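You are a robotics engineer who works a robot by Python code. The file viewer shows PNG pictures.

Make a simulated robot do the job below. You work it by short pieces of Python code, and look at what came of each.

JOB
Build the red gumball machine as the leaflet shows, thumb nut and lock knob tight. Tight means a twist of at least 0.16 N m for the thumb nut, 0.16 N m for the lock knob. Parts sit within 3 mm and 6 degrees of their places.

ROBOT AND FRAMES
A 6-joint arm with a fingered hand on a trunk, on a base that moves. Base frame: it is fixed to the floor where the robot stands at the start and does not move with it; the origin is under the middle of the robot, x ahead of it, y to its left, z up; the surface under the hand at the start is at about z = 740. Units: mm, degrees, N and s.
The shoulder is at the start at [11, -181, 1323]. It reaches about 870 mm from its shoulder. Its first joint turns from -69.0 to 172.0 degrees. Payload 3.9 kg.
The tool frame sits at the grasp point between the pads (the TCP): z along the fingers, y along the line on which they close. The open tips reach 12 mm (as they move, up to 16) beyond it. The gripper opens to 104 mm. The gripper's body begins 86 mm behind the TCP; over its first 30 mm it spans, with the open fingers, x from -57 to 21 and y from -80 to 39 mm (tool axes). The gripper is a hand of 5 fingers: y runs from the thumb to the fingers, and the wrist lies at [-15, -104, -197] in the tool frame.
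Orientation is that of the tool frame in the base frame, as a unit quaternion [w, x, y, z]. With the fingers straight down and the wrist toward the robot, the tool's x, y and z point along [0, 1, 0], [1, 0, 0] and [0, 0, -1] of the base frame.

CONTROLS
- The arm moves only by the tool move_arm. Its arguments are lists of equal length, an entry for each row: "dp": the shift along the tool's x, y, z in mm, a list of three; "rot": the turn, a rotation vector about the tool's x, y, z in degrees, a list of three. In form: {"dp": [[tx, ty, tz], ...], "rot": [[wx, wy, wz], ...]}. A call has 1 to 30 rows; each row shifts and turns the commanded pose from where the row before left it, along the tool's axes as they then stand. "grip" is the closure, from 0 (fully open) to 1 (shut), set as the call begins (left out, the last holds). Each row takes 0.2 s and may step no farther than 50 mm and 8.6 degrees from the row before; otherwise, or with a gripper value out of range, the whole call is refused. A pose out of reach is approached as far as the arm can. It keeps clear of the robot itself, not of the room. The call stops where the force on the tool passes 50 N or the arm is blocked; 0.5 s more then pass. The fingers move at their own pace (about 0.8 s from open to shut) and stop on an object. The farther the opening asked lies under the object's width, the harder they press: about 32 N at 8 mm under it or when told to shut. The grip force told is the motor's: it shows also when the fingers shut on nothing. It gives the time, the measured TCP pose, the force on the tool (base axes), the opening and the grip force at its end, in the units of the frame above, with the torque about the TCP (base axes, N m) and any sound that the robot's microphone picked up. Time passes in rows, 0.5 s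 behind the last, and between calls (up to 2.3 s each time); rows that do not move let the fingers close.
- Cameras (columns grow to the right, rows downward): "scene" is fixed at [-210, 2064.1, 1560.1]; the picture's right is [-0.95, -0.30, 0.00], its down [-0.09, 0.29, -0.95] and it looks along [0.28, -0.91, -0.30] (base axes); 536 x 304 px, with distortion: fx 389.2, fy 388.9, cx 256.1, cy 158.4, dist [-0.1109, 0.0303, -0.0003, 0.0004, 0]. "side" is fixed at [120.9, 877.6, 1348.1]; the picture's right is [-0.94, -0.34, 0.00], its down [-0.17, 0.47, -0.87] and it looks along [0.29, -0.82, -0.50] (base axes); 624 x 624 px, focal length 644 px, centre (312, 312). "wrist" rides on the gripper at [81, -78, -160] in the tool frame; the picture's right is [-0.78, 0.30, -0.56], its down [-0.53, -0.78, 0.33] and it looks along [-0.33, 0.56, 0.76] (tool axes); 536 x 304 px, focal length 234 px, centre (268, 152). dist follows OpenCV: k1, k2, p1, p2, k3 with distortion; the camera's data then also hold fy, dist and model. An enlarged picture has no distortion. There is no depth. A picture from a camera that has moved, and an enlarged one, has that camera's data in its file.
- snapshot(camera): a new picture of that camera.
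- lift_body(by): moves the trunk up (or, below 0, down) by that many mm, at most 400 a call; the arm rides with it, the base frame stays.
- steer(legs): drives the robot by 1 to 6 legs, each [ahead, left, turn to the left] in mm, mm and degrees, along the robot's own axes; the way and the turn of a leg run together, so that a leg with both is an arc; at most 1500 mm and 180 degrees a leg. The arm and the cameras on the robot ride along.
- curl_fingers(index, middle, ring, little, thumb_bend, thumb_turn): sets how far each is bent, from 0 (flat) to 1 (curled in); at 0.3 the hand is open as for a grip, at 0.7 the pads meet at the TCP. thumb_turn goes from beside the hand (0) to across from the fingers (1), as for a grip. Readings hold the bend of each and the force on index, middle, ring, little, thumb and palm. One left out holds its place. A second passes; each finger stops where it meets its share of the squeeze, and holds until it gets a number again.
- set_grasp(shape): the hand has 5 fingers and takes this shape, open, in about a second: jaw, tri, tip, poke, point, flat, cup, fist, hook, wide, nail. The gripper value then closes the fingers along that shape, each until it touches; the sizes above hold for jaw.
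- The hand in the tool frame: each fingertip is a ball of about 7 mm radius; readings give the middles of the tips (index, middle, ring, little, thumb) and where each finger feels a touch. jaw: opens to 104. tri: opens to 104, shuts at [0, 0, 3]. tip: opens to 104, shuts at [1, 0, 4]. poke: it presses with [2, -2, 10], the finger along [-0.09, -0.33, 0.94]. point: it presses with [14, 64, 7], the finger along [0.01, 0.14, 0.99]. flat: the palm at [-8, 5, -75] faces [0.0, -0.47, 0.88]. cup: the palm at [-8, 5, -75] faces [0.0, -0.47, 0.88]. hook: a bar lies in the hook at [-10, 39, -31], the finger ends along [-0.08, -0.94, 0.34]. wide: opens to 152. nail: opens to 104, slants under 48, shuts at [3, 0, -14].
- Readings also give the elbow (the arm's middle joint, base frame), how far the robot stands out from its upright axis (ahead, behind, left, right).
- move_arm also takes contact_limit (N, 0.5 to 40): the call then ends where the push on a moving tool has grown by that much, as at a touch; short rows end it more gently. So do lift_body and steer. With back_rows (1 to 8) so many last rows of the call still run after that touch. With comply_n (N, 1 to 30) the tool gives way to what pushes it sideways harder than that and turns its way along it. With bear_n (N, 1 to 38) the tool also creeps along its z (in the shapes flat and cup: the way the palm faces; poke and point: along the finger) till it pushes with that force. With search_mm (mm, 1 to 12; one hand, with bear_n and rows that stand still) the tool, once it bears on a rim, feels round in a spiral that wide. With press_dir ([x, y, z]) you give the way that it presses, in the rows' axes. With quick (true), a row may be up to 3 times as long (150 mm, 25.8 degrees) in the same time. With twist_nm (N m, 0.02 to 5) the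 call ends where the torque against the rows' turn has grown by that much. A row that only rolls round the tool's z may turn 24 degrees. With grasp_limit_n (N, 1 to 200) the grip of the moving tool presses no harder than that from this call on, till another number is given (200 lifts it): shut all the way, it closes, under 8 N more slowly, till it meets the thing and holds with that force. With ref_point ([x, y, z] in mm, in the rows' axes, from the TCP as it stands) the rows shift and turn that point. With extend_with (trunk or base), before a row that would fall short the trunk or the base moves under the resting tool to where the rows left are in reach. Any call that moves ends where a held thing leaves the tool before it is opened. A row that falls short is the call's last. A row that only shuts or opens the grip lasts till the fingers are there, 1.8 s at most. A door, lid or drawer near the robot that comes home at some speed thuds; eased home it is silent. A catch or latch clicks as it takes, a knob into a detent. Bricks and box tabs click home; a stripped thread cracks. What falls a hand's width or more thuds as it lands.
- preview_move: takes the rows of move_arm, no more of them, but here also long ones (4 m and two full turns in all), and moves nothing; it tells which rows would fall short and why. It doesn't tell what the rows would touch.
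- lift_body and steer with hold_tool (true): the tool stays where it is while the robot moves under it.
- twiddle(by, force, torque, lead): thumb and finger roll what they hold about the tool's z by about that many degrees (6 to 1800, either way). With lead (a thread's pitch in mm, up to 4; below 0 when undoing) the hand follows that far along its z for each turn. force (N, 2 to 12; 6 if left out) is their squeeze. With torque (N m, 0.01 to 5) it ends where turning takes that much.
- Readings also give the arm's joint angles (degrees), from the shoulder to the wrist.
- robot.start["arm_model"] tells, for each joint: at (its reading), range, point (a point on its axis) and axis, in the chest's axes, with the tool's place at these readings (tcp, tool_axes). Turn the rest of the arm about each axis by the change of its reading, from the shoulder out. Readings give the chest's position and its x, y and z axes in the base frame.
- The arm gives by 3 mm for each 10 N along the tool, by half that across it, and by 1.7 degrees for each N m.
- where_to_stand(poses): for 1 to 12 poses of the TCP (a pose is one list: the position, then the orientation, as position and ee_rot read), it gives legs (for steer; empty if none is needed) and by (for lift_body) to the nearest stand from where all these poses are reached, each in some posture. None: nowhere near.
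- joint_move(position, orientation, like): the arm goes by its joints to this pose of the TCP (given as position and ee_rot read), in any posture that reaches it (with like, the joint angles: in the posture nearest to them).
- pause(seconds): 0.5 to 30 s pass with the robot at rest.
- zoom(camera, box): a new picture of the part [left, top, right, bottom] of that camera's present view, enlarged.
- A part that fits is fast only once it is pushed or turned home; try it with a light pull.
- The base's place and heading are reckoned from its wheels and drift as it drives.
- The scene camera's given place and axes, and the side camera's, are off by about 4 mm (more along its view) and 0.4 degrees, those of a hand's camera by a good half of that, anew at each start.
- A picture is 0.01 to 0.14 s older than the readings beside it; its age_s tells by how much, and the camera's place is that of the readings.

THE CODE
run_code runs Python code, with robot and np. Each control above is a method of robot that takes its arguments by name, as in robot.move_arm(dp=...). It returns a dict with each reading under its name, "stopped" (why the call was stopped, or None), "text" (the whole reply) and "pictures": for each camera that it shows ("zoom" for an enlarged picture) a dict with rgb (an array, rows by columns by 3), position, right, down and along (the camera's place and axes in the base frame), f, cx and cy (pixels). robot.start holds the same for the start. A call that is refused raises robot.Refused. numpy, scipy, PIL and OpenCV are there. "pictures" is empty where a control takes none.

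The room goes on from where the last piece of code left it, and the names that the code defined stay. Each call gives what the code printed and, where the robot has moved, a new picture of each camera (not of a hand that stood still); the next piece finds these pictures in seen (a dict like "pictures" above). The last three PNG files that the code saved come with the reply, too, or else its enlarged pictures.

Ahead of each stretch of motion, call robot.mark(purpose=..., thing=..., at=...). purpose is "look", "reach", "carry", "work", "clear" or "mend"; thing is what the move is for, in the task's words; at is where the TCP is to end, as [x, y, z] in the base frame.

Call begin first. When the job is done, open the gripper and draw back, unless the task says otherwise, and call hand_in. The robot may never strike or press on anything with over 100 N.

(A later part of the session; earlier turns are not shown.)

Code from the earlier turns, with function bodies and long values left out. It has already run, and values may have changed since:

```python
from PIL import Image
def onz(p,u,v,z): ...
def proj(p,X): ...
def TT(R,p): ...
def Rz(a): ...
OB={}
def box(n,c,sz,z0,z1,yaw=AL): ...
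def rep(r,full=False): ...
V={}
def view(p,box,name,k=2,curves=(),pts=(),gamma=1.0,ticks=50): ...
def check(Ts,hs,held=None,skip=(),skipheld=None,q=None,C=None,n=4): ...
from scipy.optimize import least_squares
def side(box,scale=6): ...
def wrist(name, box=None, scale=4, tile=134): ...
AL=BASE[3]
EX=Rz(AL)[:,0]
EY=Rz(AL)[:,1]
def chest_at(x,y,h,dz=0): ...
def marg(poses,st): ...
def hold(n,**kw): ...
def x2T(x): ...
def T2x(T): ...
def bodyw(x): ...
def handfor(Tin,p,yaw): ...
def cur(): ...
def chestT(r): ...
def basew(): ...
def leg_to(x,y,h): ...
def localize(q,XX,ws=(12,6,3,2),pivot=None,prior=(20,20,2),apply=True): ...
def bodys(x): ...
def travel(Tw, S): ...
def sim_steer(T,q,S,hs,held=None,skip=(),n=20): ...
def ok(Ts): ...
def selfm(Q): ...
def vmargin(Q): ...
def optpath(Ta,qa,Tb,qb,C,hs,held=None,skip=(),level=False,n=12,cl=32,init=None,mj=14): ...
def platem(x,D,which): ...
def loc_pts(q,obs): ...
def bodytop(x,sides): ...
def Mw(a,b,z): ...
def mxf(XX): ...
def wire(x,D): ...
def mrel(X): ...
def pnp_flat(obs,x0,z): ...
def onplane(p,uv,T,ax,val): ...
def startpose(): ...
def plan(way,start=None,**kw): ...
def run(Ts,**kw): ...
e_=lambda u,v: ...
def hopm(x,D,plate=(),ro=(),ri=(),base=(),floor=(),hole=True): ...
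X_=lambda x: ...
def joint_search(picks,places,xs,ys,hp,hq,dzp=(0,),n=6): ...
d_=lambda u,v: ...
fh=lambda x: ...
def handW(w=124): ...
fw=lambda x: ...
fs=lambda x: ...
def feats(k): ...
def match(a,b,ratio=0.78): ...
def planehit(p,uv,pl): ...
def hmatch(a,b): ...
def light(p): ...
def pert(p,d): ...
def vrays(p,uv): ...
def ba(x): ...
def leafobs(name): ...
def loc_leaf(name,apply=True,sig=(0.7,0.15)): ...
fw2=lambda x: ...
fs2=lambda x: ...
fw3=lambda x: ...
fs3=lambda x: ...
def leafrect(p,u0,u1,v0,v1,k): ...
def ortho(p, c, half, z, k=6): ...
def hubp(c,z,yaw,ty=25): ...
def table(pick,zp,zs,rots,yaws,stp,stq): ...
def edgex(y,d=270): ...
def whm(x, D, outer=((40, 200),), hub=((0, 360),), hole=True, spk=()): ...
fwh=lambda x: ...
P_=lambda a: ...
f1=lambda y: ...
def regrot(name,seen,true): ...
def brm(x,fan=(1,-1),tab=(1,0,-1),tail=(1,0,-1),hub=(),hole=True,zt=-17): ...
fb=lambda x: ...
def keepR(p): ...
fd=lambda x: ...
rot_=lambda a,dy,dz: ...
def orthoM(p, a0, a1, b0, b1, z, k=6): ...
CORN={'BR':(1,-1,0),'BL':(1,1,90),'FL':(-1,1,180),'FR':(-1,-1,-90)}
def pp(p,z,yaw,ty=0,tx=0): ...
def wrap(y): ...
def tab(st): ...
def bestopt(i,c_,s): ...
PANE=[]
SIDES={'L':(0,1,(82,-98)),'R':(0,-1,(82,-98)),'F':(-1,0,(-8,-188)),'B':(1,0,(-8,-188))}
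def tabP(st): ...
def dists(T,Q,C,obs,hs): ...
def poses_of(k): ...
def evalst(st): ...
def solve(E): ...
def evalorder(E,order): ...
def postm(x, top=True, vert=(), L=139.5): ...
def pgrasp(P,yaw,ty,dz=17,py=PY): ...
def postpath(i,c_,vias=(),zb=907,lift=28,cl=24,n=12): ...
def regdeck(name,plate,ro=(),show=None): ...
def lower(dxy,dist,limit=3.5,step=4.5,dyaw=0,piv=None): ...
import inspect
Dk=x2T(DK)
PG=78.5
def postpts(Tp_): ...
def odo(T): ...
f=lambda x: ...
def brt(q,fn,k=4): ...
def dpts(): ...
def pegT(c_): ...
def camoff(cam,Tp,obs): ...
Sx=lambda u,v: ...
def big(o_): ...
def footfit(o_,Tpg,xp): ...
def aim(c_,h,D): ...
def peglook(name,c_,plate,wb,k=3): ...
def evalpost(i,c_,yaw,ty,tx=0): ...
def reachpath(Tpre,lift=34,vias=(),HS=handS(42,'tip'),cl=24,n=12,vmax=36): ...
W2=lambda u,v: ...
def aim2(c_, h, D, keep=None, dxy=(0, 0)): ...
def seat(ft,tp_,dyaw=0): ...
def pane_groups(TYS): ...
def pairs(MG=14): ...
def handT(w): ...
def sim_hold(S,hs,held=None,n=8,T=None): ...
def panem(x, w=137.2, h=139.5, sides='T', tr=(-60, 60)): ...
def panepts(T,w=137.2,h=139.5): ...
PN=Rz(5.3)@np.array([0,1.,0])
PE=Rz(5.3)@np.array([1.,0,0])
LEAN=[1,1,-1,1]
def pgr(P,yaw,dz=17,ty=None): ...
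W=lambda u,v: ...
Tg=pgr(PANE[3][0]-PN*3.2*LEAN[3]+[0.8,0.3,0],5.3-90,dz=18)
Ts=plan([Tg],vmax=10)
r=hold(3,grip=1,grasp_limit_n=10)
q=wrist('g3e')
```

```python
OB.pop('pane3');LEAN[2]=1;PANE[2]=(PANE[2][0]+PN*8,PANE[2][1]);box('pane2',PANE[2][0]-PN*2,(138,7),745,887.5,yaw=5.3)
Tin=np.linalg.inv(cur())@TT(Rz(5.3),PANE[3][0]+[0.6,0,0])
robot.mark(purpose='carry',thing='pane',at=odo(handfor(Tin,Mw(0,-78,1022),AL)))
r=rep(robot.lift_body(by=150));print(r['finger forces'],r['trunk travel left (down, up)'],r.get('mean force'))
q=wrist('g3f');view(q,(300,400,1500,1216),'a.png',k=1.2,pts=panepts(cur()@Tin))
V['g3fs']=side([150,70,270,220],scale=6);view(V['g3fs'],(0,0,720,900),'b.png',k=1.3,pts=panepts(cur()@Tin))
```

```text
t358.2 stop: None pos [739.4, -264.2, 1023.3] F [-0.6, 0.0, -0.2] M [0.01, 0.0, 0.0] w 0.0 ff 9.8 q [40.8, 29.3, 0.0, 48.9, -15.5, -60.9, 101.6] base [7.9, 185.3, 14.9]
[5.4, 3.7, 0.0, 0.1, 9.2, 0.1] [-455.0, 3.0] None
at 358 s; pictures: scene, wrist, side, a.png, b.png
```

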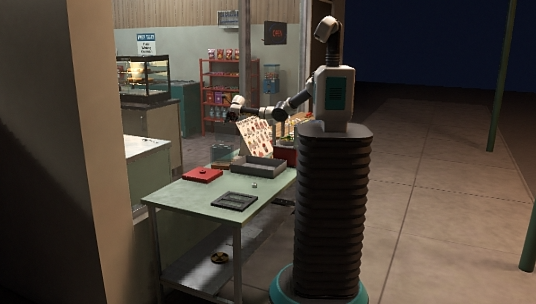

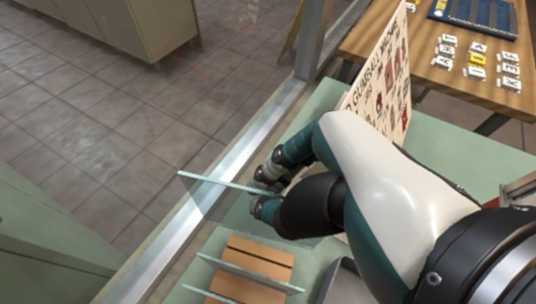

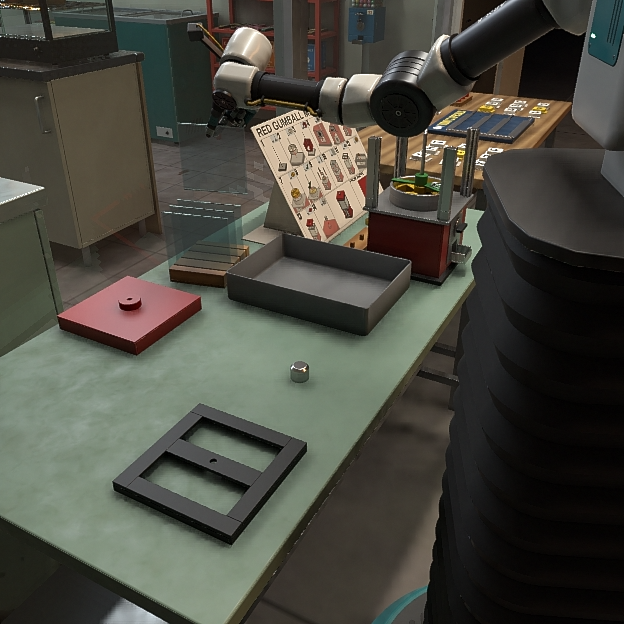

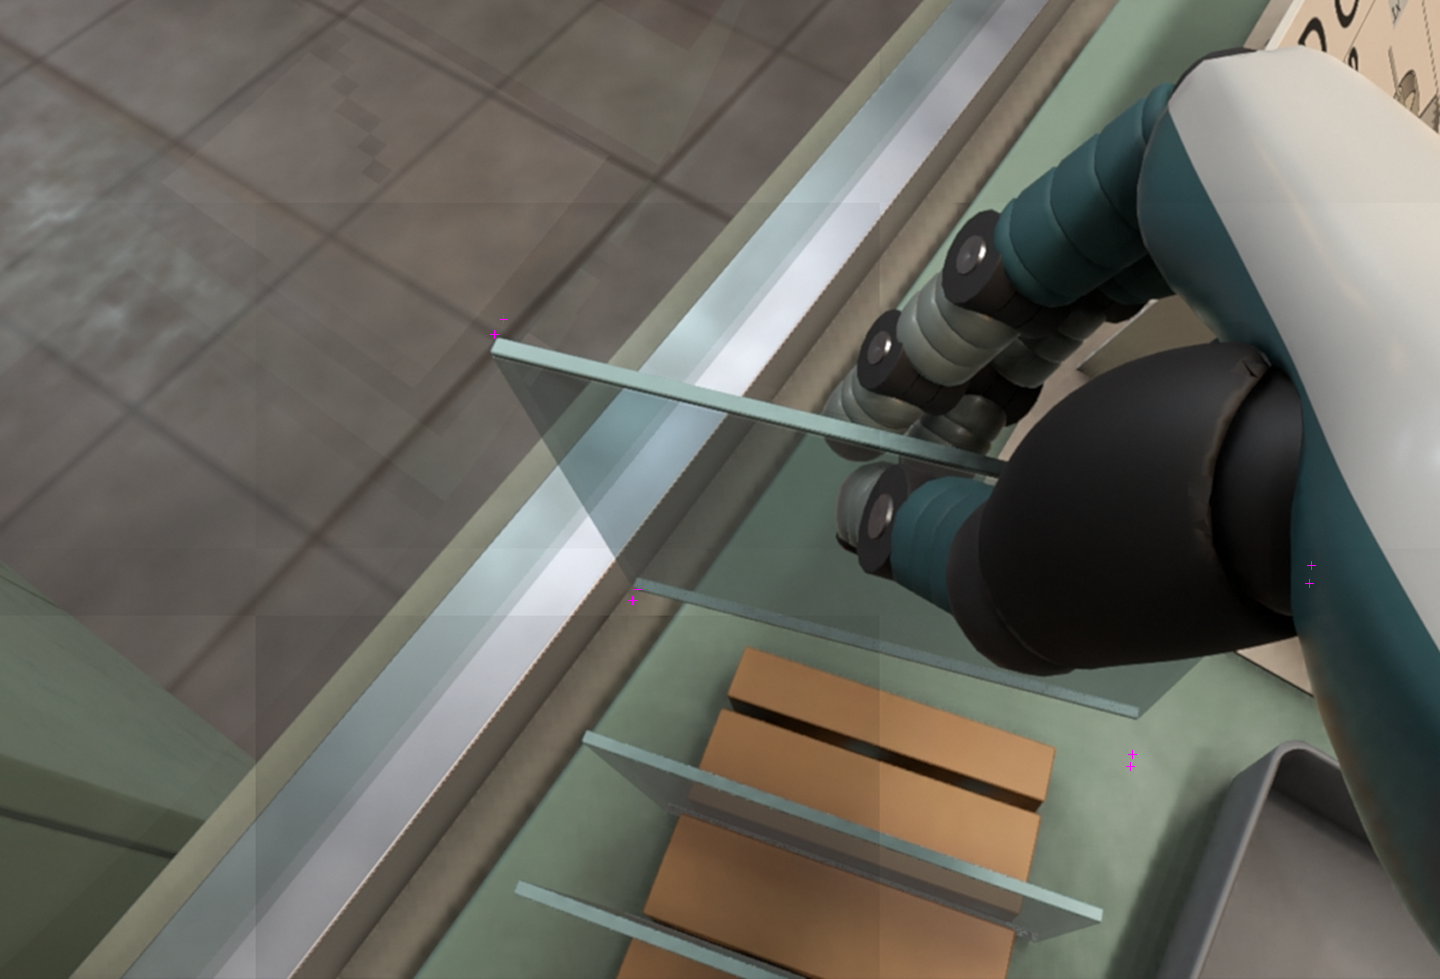

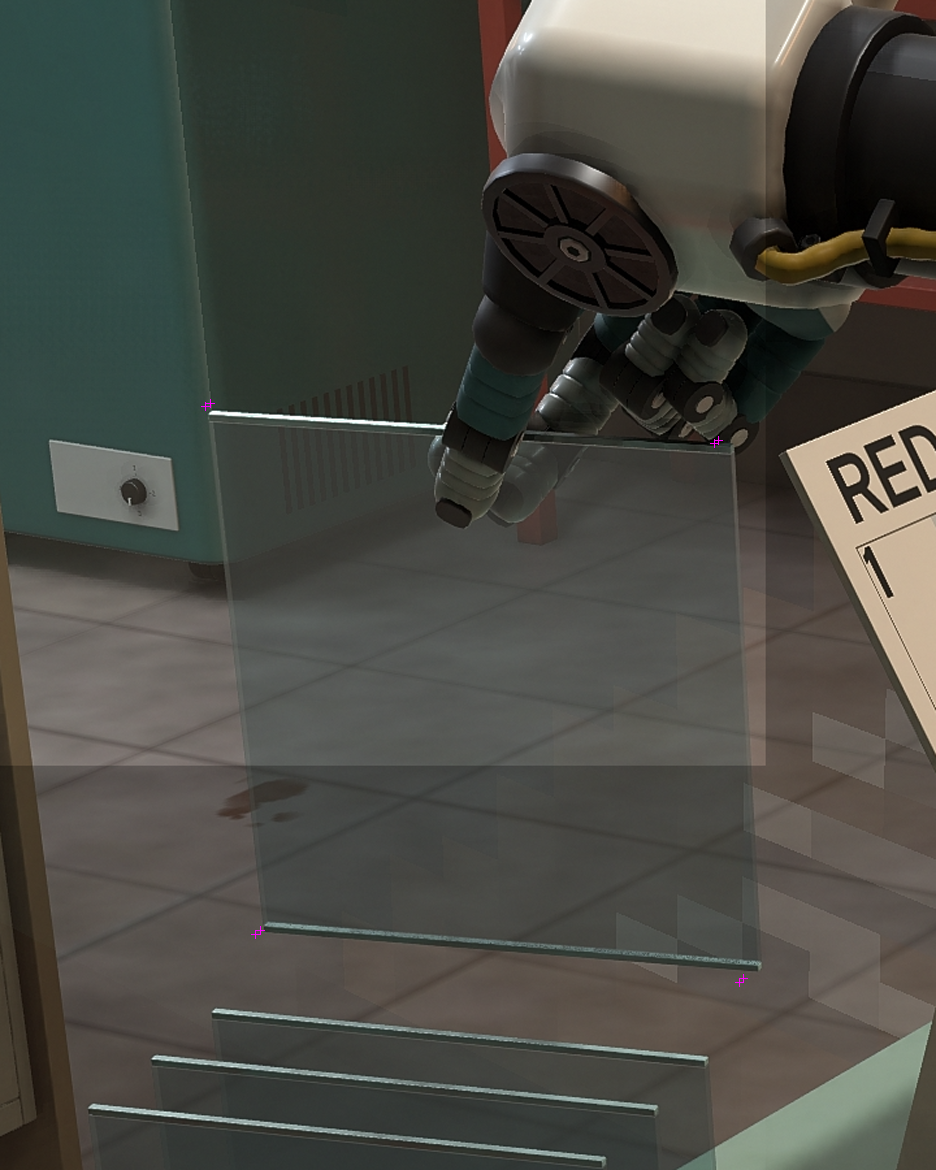

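```python
sd=V['g3fs'];Sx=lambda u,v:(u/1.3,v/1.3)
def panefit(obs,x0,wh=None,pri=None):
    def res(x):
        T=x2T(x[:6]);w,h=x[6:8] if wh is None else wh
        return np.concatenate([proj(p,T[:3,:3]@np.array([X[0]*w/2,X[2] if len(X)>2 else 0,-X[1]*h])+T[:3,3])-np.array(uv) for p,X,uv in obs])
    s=least_squares(res,np.r_[x0[:6],137.2,139.5] if wh is None else x0[:6]);print('pane',s.x.round(2).tolist(),s.fun.round(1).tolist());return s.x
ow=[(q,(1,0),W(494,346)),(q,(1,1),W(637,585)),(q,(-1,1),W(1137,712))]
os_=[(sd,(1,0),Sx(209,416)),(sd,(-1,0),Sx(733,446)),(sd,(1,1),Sx(266,927)),(sd,(-1,1),Sx(760,966))]
x0=T2x(cur()@Tin);print(x0)
xp=panefit(ow+os_,x0)
# rack panes as a check on the side camera
for i,uv in ((2,((213,1013),(708,1061))),(1,((153,1059),(657,1111))),(0,((89,1108),(605,1162)))):
    print(i,[ (np.array(Sx(*u))-proj(sd,PANE[i][0]+e*68.6*PE)).round(1).tolist() for u,e in zip(uv,(1,-1))])
```

```text
[ 737.9 -258.3 1036.2    5.3    0.2   -0.3]
pane [737.21, -260.36, 1034.19, 9.28, -2.1, -1.03, 137.93, 137.72] [2.7, 0.8, 1.1, -0.7, 2.9, -0.5, -2.2, -1.4, -1.5, -0.1, -3.6, 1.0, -1.5, 0.3]
2 [[-1.4, 1.4], [1.2, 2.2]]
1 [[-1.1, 0.7], [0.5, 2.9]]
0 [[-2.0, 0.8], [0.6, 2.7]]
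at 358 s; pictures: none, as the robot has not moved
```

```python
PW,PH=138.0,138.0
sd2=dict(sd);sd2['cy']+=1.8;sd2['cx']+=-0.4
os2=[(sd2,X_,uv_) for _,X_,uv_ in os_]
xp=panefit(ow+os2,xp,wh=(PW,PH));Tin=np.linalg.inv(cur())@x2T(xp)
def paneS(Tin,r=2.0):
    P=np.array([[u*PW/2,0,-v*PH] for u in np.linspace(-1,1,9) for v in np.linspace(0,1,9)])
    return np.c_[P@Tin[:3,:3].T+Tin[:3,3],np.full(len(P),r)]
PYAW={'L':AL,'R':AL,'F':AL+90,'B':AL+90}   # yaw of the pane's x when placed
def paneT(s_,zb,da=0,db=0):
    a,b_,_=SIDES[s_];P=(Dk@np.r_[-a*PG,-b_*PG,0,1])[:3]+da*EX+db*EY;return TT(Rz(PYAW[s_]+0.8),[P[0],P[1],zb+PH])
def panehand(s_,zb,**k): return paneT(s_,zb,**k)@np.linalg.inv(Tin)
b0=basew();print(b0)
for s_ in 'RLFB':
    print(s_,[(h,round(m)) for h,m in zip(range(-40,-4,4),marg([panehand(s_,z) for z in (1036,950,882)],[(b0[0],b0[1],h) for h in range(-40,-4,4)]))])
    print('  top only',[(h,round(m)) for h,m in zip(range(-40,-4,4),marg([panehand(s_,z) for z in (1036,)],[(b0[0],b0[1],h) for h in range(-40,-4,4)]))])
```

```text
pane [736.81, -260.06, 1034.93, 9.3, -2.21, -1.13] [2.2, 0.6, 1.1, -1.0, 3.8, -0.5, -2.4, -1.8, -1.2, -0.0, -3.9, 1.3, -1.5, 1.1]
[  1.5 182.3  15.3]
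R [(-40, 26), (-36, 29), (-32, 26), (-28, 24), (-24, 23), (-20, 22), (-16, 24), (-12, -99), (-8, -99)]
  top only [(-40, 26), (-36, 29), (-32, 26), (-28, 24), (-24, 23), (-20, 22), (-16, 24), (-12, -99), (-8, -99)]
L [(-40, -14), (-36, -4), (-32, 6), (-28, 15), (-24, 11), (-20, 8), (-16, 5), (-12, 2), (-8, 2)]
  top only [(-40, -11), (-36, -1), (-32, 10), (-28, 15), (-24, 11), (-20, 8), (-16, 5), (-12, 2), (-8, 2)]
F [(-40, 9), (-36, 11), (-32, 15), (-28, 20), (-24, 25), (-20, 10), (-16, -99), (-12, -99), (-8, -99)]
  top only [(-40, 9), (-36, 11), (-32, 15), (-28, 20), (-24, 25), (-20, 10), (-16, -99), (-12, -99), (-8, -99)]
B [(-40, -99), (-36, -99), (-32, -99), (-28, -99), (-24, -99), (-20, -99), (-16, 18), (-12, 23), (-8, 26)]
  top only [(-40, -99), (-36, -99), (-32, -99), (-28, 0), (-24, 21), (-20, 20), (-16, 21), (-12, 23), (-8, 26)]
at 358 s; pictures: none, as the robot has not moved
```

```python
held=paneS(Tin);HS=handT(3)
SQ=(b0[0],b0[1],-21)
Th=panehand('R',1040);Ttr=travel(Th,SQ);print(Ttr[:3,3],T2x(Ttr@Tin))
Ts=plan([Ttr],vmax=26,wmax=6);Q=check(Ts,HS,held,n=5)
lg=sim_steer(Ttr,Q[-1],SQ,HS,held)
Cq=chest_at(*SQ)
check([panehand('R',z) for z in (1040,1000,950,900,881)],HS,held,q=Q[-1],C=Cq,skipheld=('pFR','pBR','deck'),n=6)
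check([panehand('R',z) for z in (881,910)],handT(24),q=Q[-1],C=Cq,n=6)
```

```text
[ 650.7 -156.5 1166.2] [ 651.  -154.8 1178.    29.2   -0.     0. ]
rows 9 ikerr 0.0 margin 21 maxstep 9 min|q6| 61 qend [ 28.  39. 102.   9. -94.  88.] [(28.0, 'p:pane2', 1), (45.8, 'p:window', 0), (53.2, 'p:pane1', 2), (78.4, 'p:pane0', 3), (80.2, 'h:leaflet', 0)]
steer [  0.    0.  -36.3] clear (18.0, 'p:pBR', 0.95) edge 283
rows 4 ikerr 0.0 margin 22 maxstep 7 min|q6| 71 qend [ 16.  30.  88.  -1. -71.  92.] [(-4.8, 'h:pFR', 4), (-2.2, 'p:dring2', 3), (5.4, 'p:wallR', 4), (7.3, 'p:wallF', 4), (7.4, 'p:wallB', 4), (20.1, 'p:dring', 3)]
rows 1 ikerr 0.0 margin 40 maxstep 4 min|q6| 71 qend [ 18.  32.  92.   1. -75.  91.] [(-4.8, 'h:pFR', 0), (41.8, 'h:rod', 0), (52.3, 'h:pBR', 0), (73.5, 'a:pFL', 0), (78.5, 'h:brushh', 0), (78.8, 'h:dring2', 0)]
at 358 s; pictures: none, as the robot has not moved
```

```python
if ok(Ts):
    r=run(Ts);print(r['finger forces'])
    lg=leg_to(*SQ);r=rep(robot.steer(legs=[lg]));print(basew(),r['finger forces'])
    q=wrist('g3g')
    def posttops(): return np.array([(pegT(c_)@TT(Rz(CORN[c_][2]))@np.r_[X_,139.5,1])[:3] for c_ in CORN for X_ in [(7.7,7.7),(7.7,-7.7),(-7.7,7.7),(-7.7,-7.7),(-14.7,5),(-14.7,-5),(5,14.7),(-5,14.7)]]) if False else np.array([(pegT(c_)@TT(Rz(CORN[c_][2]),[0,0,0])@np.r_[X_,139.5,1])[:3] for c_ in CORN for X_ in [(7.7,7.7),(7.7,-7.7),(-7.7,7.7),(-7.7,-7.7),(-14.7,5),(-14.7,-5),(5,14.7),(-5,14.7)]])
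    view(q,(300,400,1500,1216),'a.png',k=1.2,pts=np.vstack([panepts(cur()@Tin,PW,PH),posttops()]))
```

```text
t360.6 stop: None pos [653.0, -157.4, 1168.1] F [-0.5, -0.1, -0.6] M [-0.01, -0.02, 0.01] w 0.0 ff 9.8 q [28.0, 38.4, 0.0, 102.0, 8.5, -94.4, 88.0] base [7.9, 185.3, 14.9]
  err [-1.6  1.1  1.6] [0.01, 0.18, -0.03]
[5.2, 3.7, 0.0, 0.2, 9.2, 0.0]
t362.6 stop: None pos [318.3, -476.1, 1167.5] F [0.7, 0.0, -1.1] M [-0.01, -0.02, 0.01] w 0.0 ff 10.0 q [28.2, 38.4, 0.0, 101.8, 8.5, -94.6, 87.6] base [8.8, 186.0, -21.8]
[  2.4 183.  -21.4] [5.1, 3.6, 0.1, 0.1, 8.9, 0.0]
at 363 s; pictures: scene, wrist, side, a.png
```

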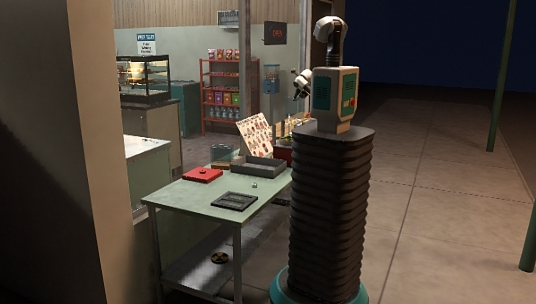

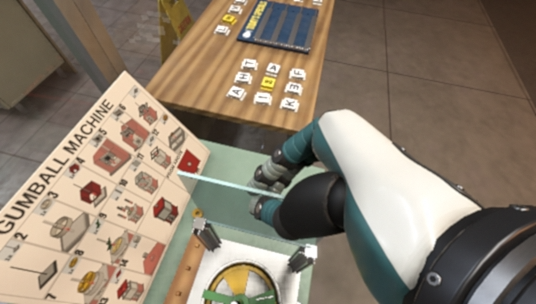

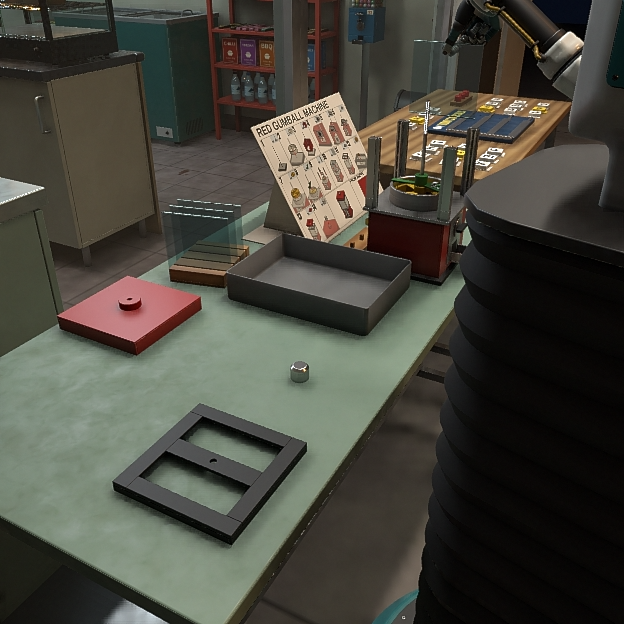

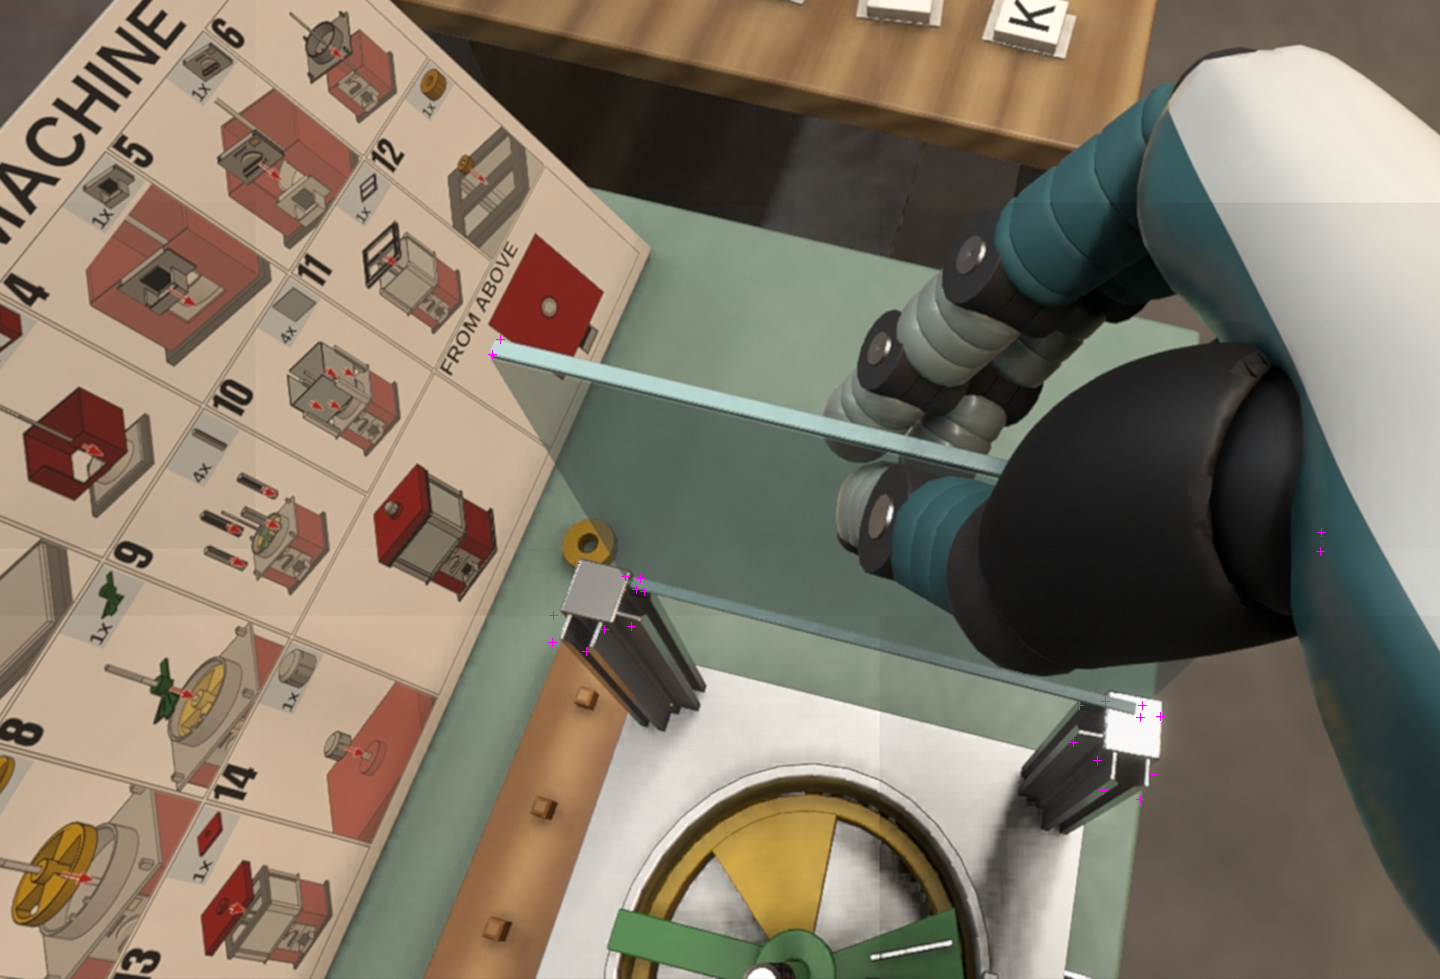

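```python
x_=loc_leaf('g3g',apply=True);q=V['g3g']
def two(q,b1,b2,fn,k=6,pts=None):
    view(q,b1,'t1.png',k=k,pts=pts);view(q,b2,'t2.png',k=k,pts=pts);a=Image.open('t1.png');b=Image.open('t2.png')
    o=Image.new('RGB',(a.size[0]+b.size[0],max(a.size[1],b.size[1])));o.paste(a,(0,0));o.paste(b,(a.size[0],0));o.save(fn)
    import os;os.remove('t1.png');os.remove('t2.png')
B1=(750,850,870,960);B2=(1175,960,1295,1070)
two(q,B1,B2,'a.png')
V['g3gs']=side([390,30,490,145],scale=6);view(V['g3gs'],(0,0,600,690),'b.png',k=1.6,pts=np.vstack([panepts(cur()@Tin,PW,PH)]))
```

```text
leaf n 3647 x [2.53, 1.81, 0.2, -0.04, 0.14, 0.07] med 0.24
Traceback (most recent call last):
  File "code268", line 7, in <module>
    two(q,B1,B2,'a.png')
    ~~~^^^^^^^^^^^^^^^^^
  File "code268", line 3, in two
    view(q,b1,'t1.png',k=k,pts=pts);view(q,b2,'t2.png',k=k,pts=pts);a=Image.open('t1.png');b=Image.open('t2.png')
    ~~~~^^^^^^^^^^^^^^^^^^^^^^^^^^^
  File "code27", line 10, in view
    for X in pts:
             ^^^
TypeError: 'NoneType' object is not iterable
at 363 s; pictures: none, as the robot has not moved
```

```python
def two(q,b1,b2,fn,k=6,pts=()):
    view(q,b1,'t1.png',k=k,pts=pts);view(q,b2,'t2.png',k=k,pts=pts);a=Image.open('t1.png').copy();b=Image.open('t2.png').copy()
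    import os;os.remove('t1.png');os.remove('t2.png')
    o=Image.new('RGB',(a.size[0]+b.size[0],max(a.size[1],b.size[1])));o.paste(a,(0,0));o.paste(b,(a.size[0],0));o.save(fn)
two(q,B1,B2,'a.png')
V['g3gs']=side([390,30,490,145],scale=6);view(V['g3gs'],(0,0,600,690),'b.png',k=1.6,pts=np.vstack([panepts(cur()@Tin,PW,PH)]))
```

```text
at 363 s; pictures: a.png, b.png
```

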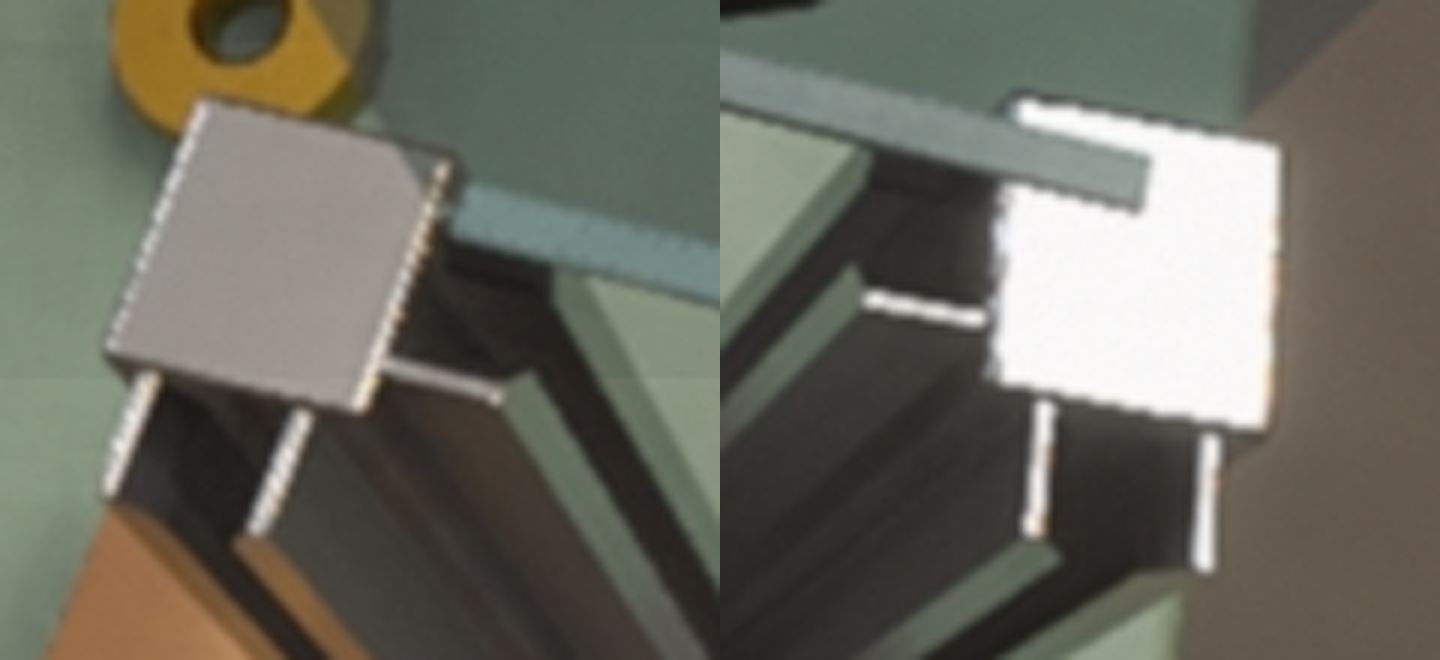

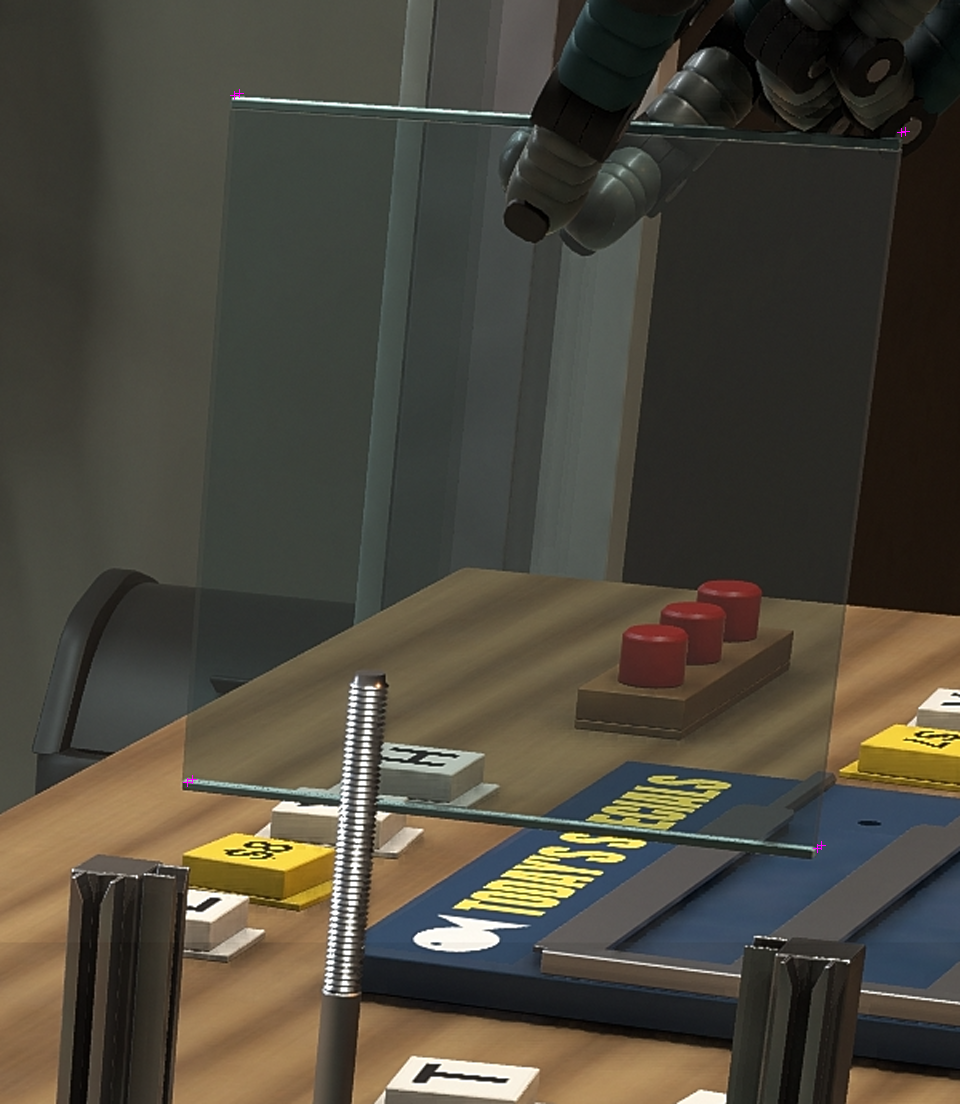

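```python
ZP=1020.1
Wa=lambda u,v:(B1[0]+u/6,B1[1]+v/6);Wb=lambda u,v:(B2[0]+(u-720)/6,B2[1]+v/6);Sx=lambda u,v:(u/1.6,v/1.6)
def topc(q,uvs):
    P=np.array([onz(q,*uv,ZP) for uv in uvs]);c=P.mean(0);print('top',np.round(mrel(c),2),np.linalg.norm(P-np.roll(P,1,0),axis=1).round(1));return c
P1=topc(q,[Wa(*u) for u in [(203,97),(455,157),(363,415),(104,352)]]);P2=topc(q,[Wb(*u) for u in [(1012,96),(1281,147),(1266,434),(988,380)]])
print('span',np.linalg.norm(P1-P2),np.degrees(np.arctan2(*(P1-P2)[1::-1])))
sd=V['g3gs']
def gframe(P1,P2):
    d=P1-P2;return TT(Rz(np.degrees(np.arctan2(d[1],d[0]))),(P1+P2)/2)
Tgr=gframe(P1,P2);hw=np.linalg.norm(P1-P2)/2
sd2=camoff(sd,Tgr,[((hw+7.7,-7.7,0),Sx(96,855)),((hw-7.7,-7.7,0),Sx(160,864)),((-hw+7.7,-7.7,0),Sx(783,937)),((-hw-7.7,-7.7,0),Sx(864,946)),((-hw-7.7,7.7,0),Sx(853,962))])
W=lambda u,v:(300+u/1.2,400+v/1.2)
ow=[(q,(1,0.005),W(494,346)),(q,(1,0.995),Wa(451,209)),(q,(-1,0.995),Wb(1147,184))]
os_=[(sd2,(1,0),Sx(232,99)),(sd2,(-1,0),Sx(902,141)),(sd2,(1,1,1.5),Sx(183,790)),(sd2,(-1,1,1.5),Sx(815,859))]
def prel(xp,Tgr):
    M=np.linalg.inv(Tgr)@x2T(xp);print('corners rel',[(M@np.r_[i*PW/2,0,-v*PH,1])[:3].round(1).tolist() for v in (1,0) for i in (1,-1)])
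x_=panefit(ow+os_,T2x(cur()@Tin));xp=panefit(ow+os_,T2x(cur()@Tin),wh=(PW,PH));prel(xp,Tgr);prel(T2x(cur()@Tin),Tgr)
```

```text
top [  79.2  -78.3 1020.1] [15.  15.4 15.  15.5]
top [ -77.3  -80.1 1020.1] [15.  15.2 15.  15.3]
span 156.5329417763073 -7.320068180004837
off [[2.4, -2.0], [1.1, -1.2], [-5.9, -1.6], [-0.6, -1.3], [4.4, -1.6]]
pane [321.22, -475.12, 1177.3, -7.63, 0.45, 0.15, 139.19, 138.74] [0.5, 0.3, 1.9, -0.3, 0.6, 0.0, -0.4, 0.2, 0.5, -0.6, -2.5, -0.1, -1.1, -0.3]
pane [321.44, -475.42, 1177.14, -7.45, 0.69, 0.2] [2.5, 1.0, 2.7, 1.2, -1.0, -0.7, 0.5, 1.1, -1.8, -0.7, -1.4, -1.2, -2.9, -2.6]
corners rel [[63.7, -0.1, 18.7], [-74.3, 0.2, 19.4], [64.4, -1.7, 156.7], [-73.6, -1.4, 157.4]]
corners rel [[62.2, -0.3, 20.5], [-75.8, 0.7, 21.5], [63.2, -0.7, 158.5], [-74.8, 0.3, 159.5]]
at 363 s; pictures: none, as the robot has not moved
```

```python
PW,PH=139.0,138.7
xp=panefit(ow+os_,T2x(cur()@Tin),wh=(PW,PH));prel(xp,Tgr)
Tin=np.linalg.inv(cur())@x2T(xp)
def ph(Tgr,h,dx=0,dy=0): return Tgr@TT(np.eye(3),[dx,dy,h+PH])@np.linalg.inv(Tin)
Ts=[startpose()]+[ph(Tgr,h) for h in (17,12,7,3.5)]
r=run(Ts,contact_limit=3)
q=wrist('g3h');prel(T2x(cur()@Tin),Tgr)
two(q,B1,B2,'a.png')
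V['g3hs']=side([390,105,490,145],scale=6);view(V['g3hs'],(0,0,600,240),'b.png',k=2.4)
```

```text
pane [321.25, -475.15, 1177.31, -7.6, 0.47, 0.16] [0.8, 0.4, 2.1, -0.1, 0.4, -0.1, -0.3, 0.2, 0.2, -0.7, -2.3, -0.2, -1.4, -0.5]
corners rel [[64.1, -0.6, 18.3], [-74.9, 0.1, 18.8], [64.6, -1.7, 156.9], [-74.4, -1.0, 157.5]]
t363.9 stop: None pos [323.9, -474.7, 1152.4] F [-0.3, 0.4, -0.2] M [-0.02, 0.0, -0.04] w 0.0 ff 9.9 q [27.1, 36.6, 0.0, 100.7, 6.3, -92.4, 87.6] base [8.8, 186.0, -21.8]
  err [ 0.4  0.7 -0.3] [0.04, 0.07, -0.26]
corners rel [[69.6, 0.5, 3.1], [-69.4, 1.1, 3.3], [69.8, 0.4, 141.8], [-69.2, 1.0, 142.0]]
at 364 s; pictures: scene, wrist, side, a.png, b.png
```

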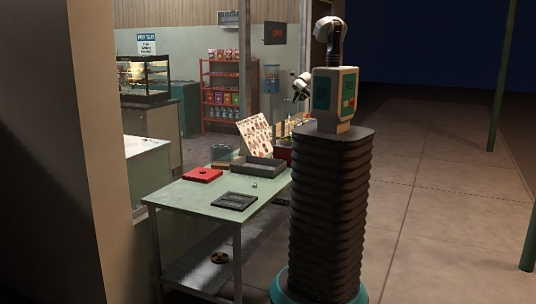

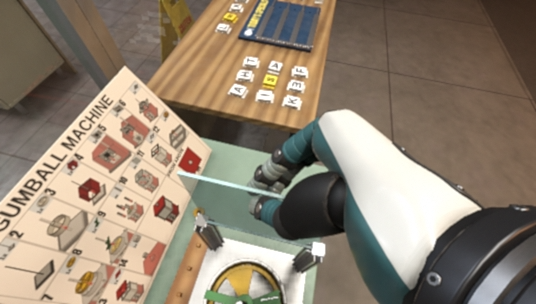

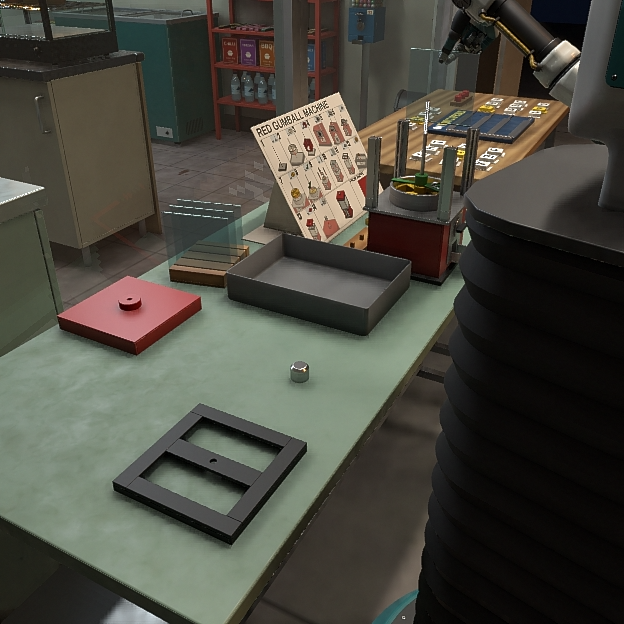

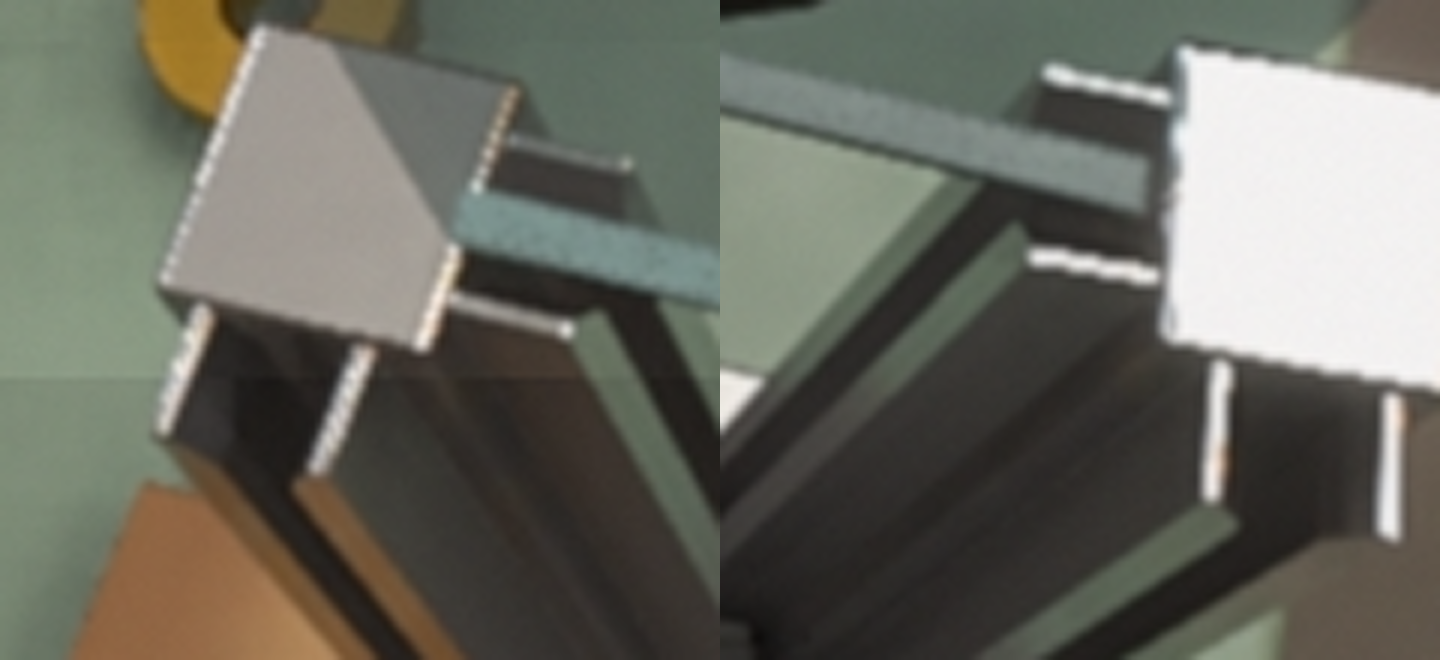

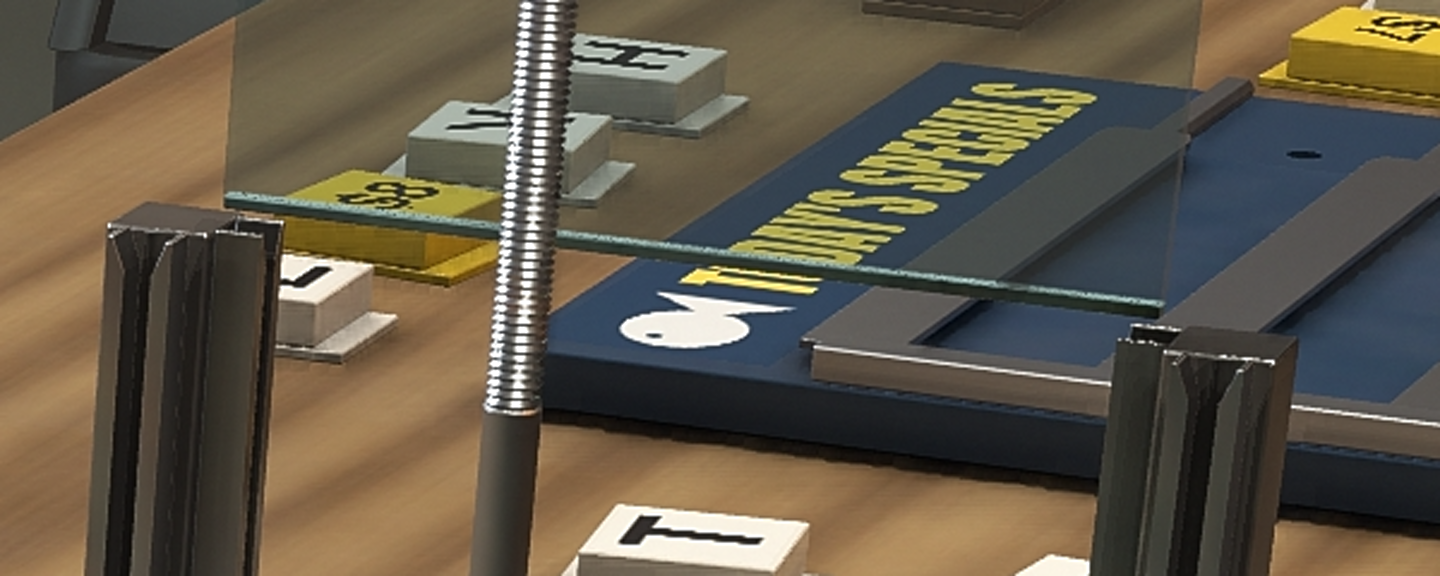

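```python
Gi=np.linalg.inv(Tgr)
def gl(uv,h=0): return (Gi@np.r_[onz(q,*uv,ZP+h),1])[:2].round(2)
print('BR inner edge',gl(Wa(524,84)),gl(Wa(426,353)),'fins',gl(Wa(628,163)),gl(Wa(572,330)))
print('FR inner edge',gl(Wb(1172,42)),gl(Wb(1158,340)),'fins',gl(Wb(1044,72)),gl(Wb(1030,258)))
for h in (3,4,5): print(h,'pane ends',gl(Wa(466,188),h),gl(Wa(448,243),h),gl(Wb(1150,160),h),gl(Wb(1143,215),h))
```

```text
BR inner edge [70.  -8.1] [70.   7.2] fins [62.9 -5.2] [62.7  4.2]
FR inner edge [-70.2  -7.5] [-71.2   7.5] fins [-63.6  -4.4] [-64.1   5.1]
3 pane ends [70.3 -1.1] [70.1  1.9] [-69.2  -0.5] [-69.2   2.3]
4 pane ends [70.  -0.9] [69.9  2.2] [-69.   -0.3] [-69.    2.5]
5 pane ends [69.7 -0.6] [69.6  2.4] [-68.9  -0.1] [-68.8   2.7]
at 364 s; pictures: none, as the robot has not moved
```

```python
def shiftT(T,Tgr,dx,dy,dz=0): T=T.copy();T[:3,3]+=Tgr[:3,:3]@np.array([dx,dy,dz]);return T
Tc=cur();Ts=[startpose()]+[shiftT(Tc,Tgr,-0.9,-1.0,-d) for d in (0.5,2,3.5,5,8,12,16)]
r=run(Ts,contact_limit=2.5);prel(T2x(cur()@Tin),Tgr);print(r['finger forces'])
q=wrist('g3i');two(q,(B1[0]-10,B1[1]-20,B1[2]-10,B1[3]-20),(B2[0]+15,B2[1]-15,B2[2]+15,B2[3]-15),'a.png')
V['g3is']=side([390,105,490,145],scale=6);view(V['g3is'],(0,0,600,240),'b.png',k=2.4)
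```

```text
t365.8 stop: None pos [321.5, -475.5, 1136.8] F [0.6, 0.0, -1.9] M [-0.01, 0.02, -0.03] w 0.0 ff 10.1 q [24.7, 37.0, 0.0, 100.4, 6.5, -90.0, 88.8] base [8.8, 186.0, -21.8]
  err [-0.9  0.3  0.8] [-0.03, 0.01, 0.05]
corners rel [[67.8, -0.4, -12.1], [-71.2, 0.1, -11.9], [68.0, -0.4, 126.6], [-71.0, 0.1, 126.8]]
[5.1, 3.4, 0.0, 0.1, 8.7, 0.1]
at 366 s; pictures: scene, wrist, side, a.png, b.png
```

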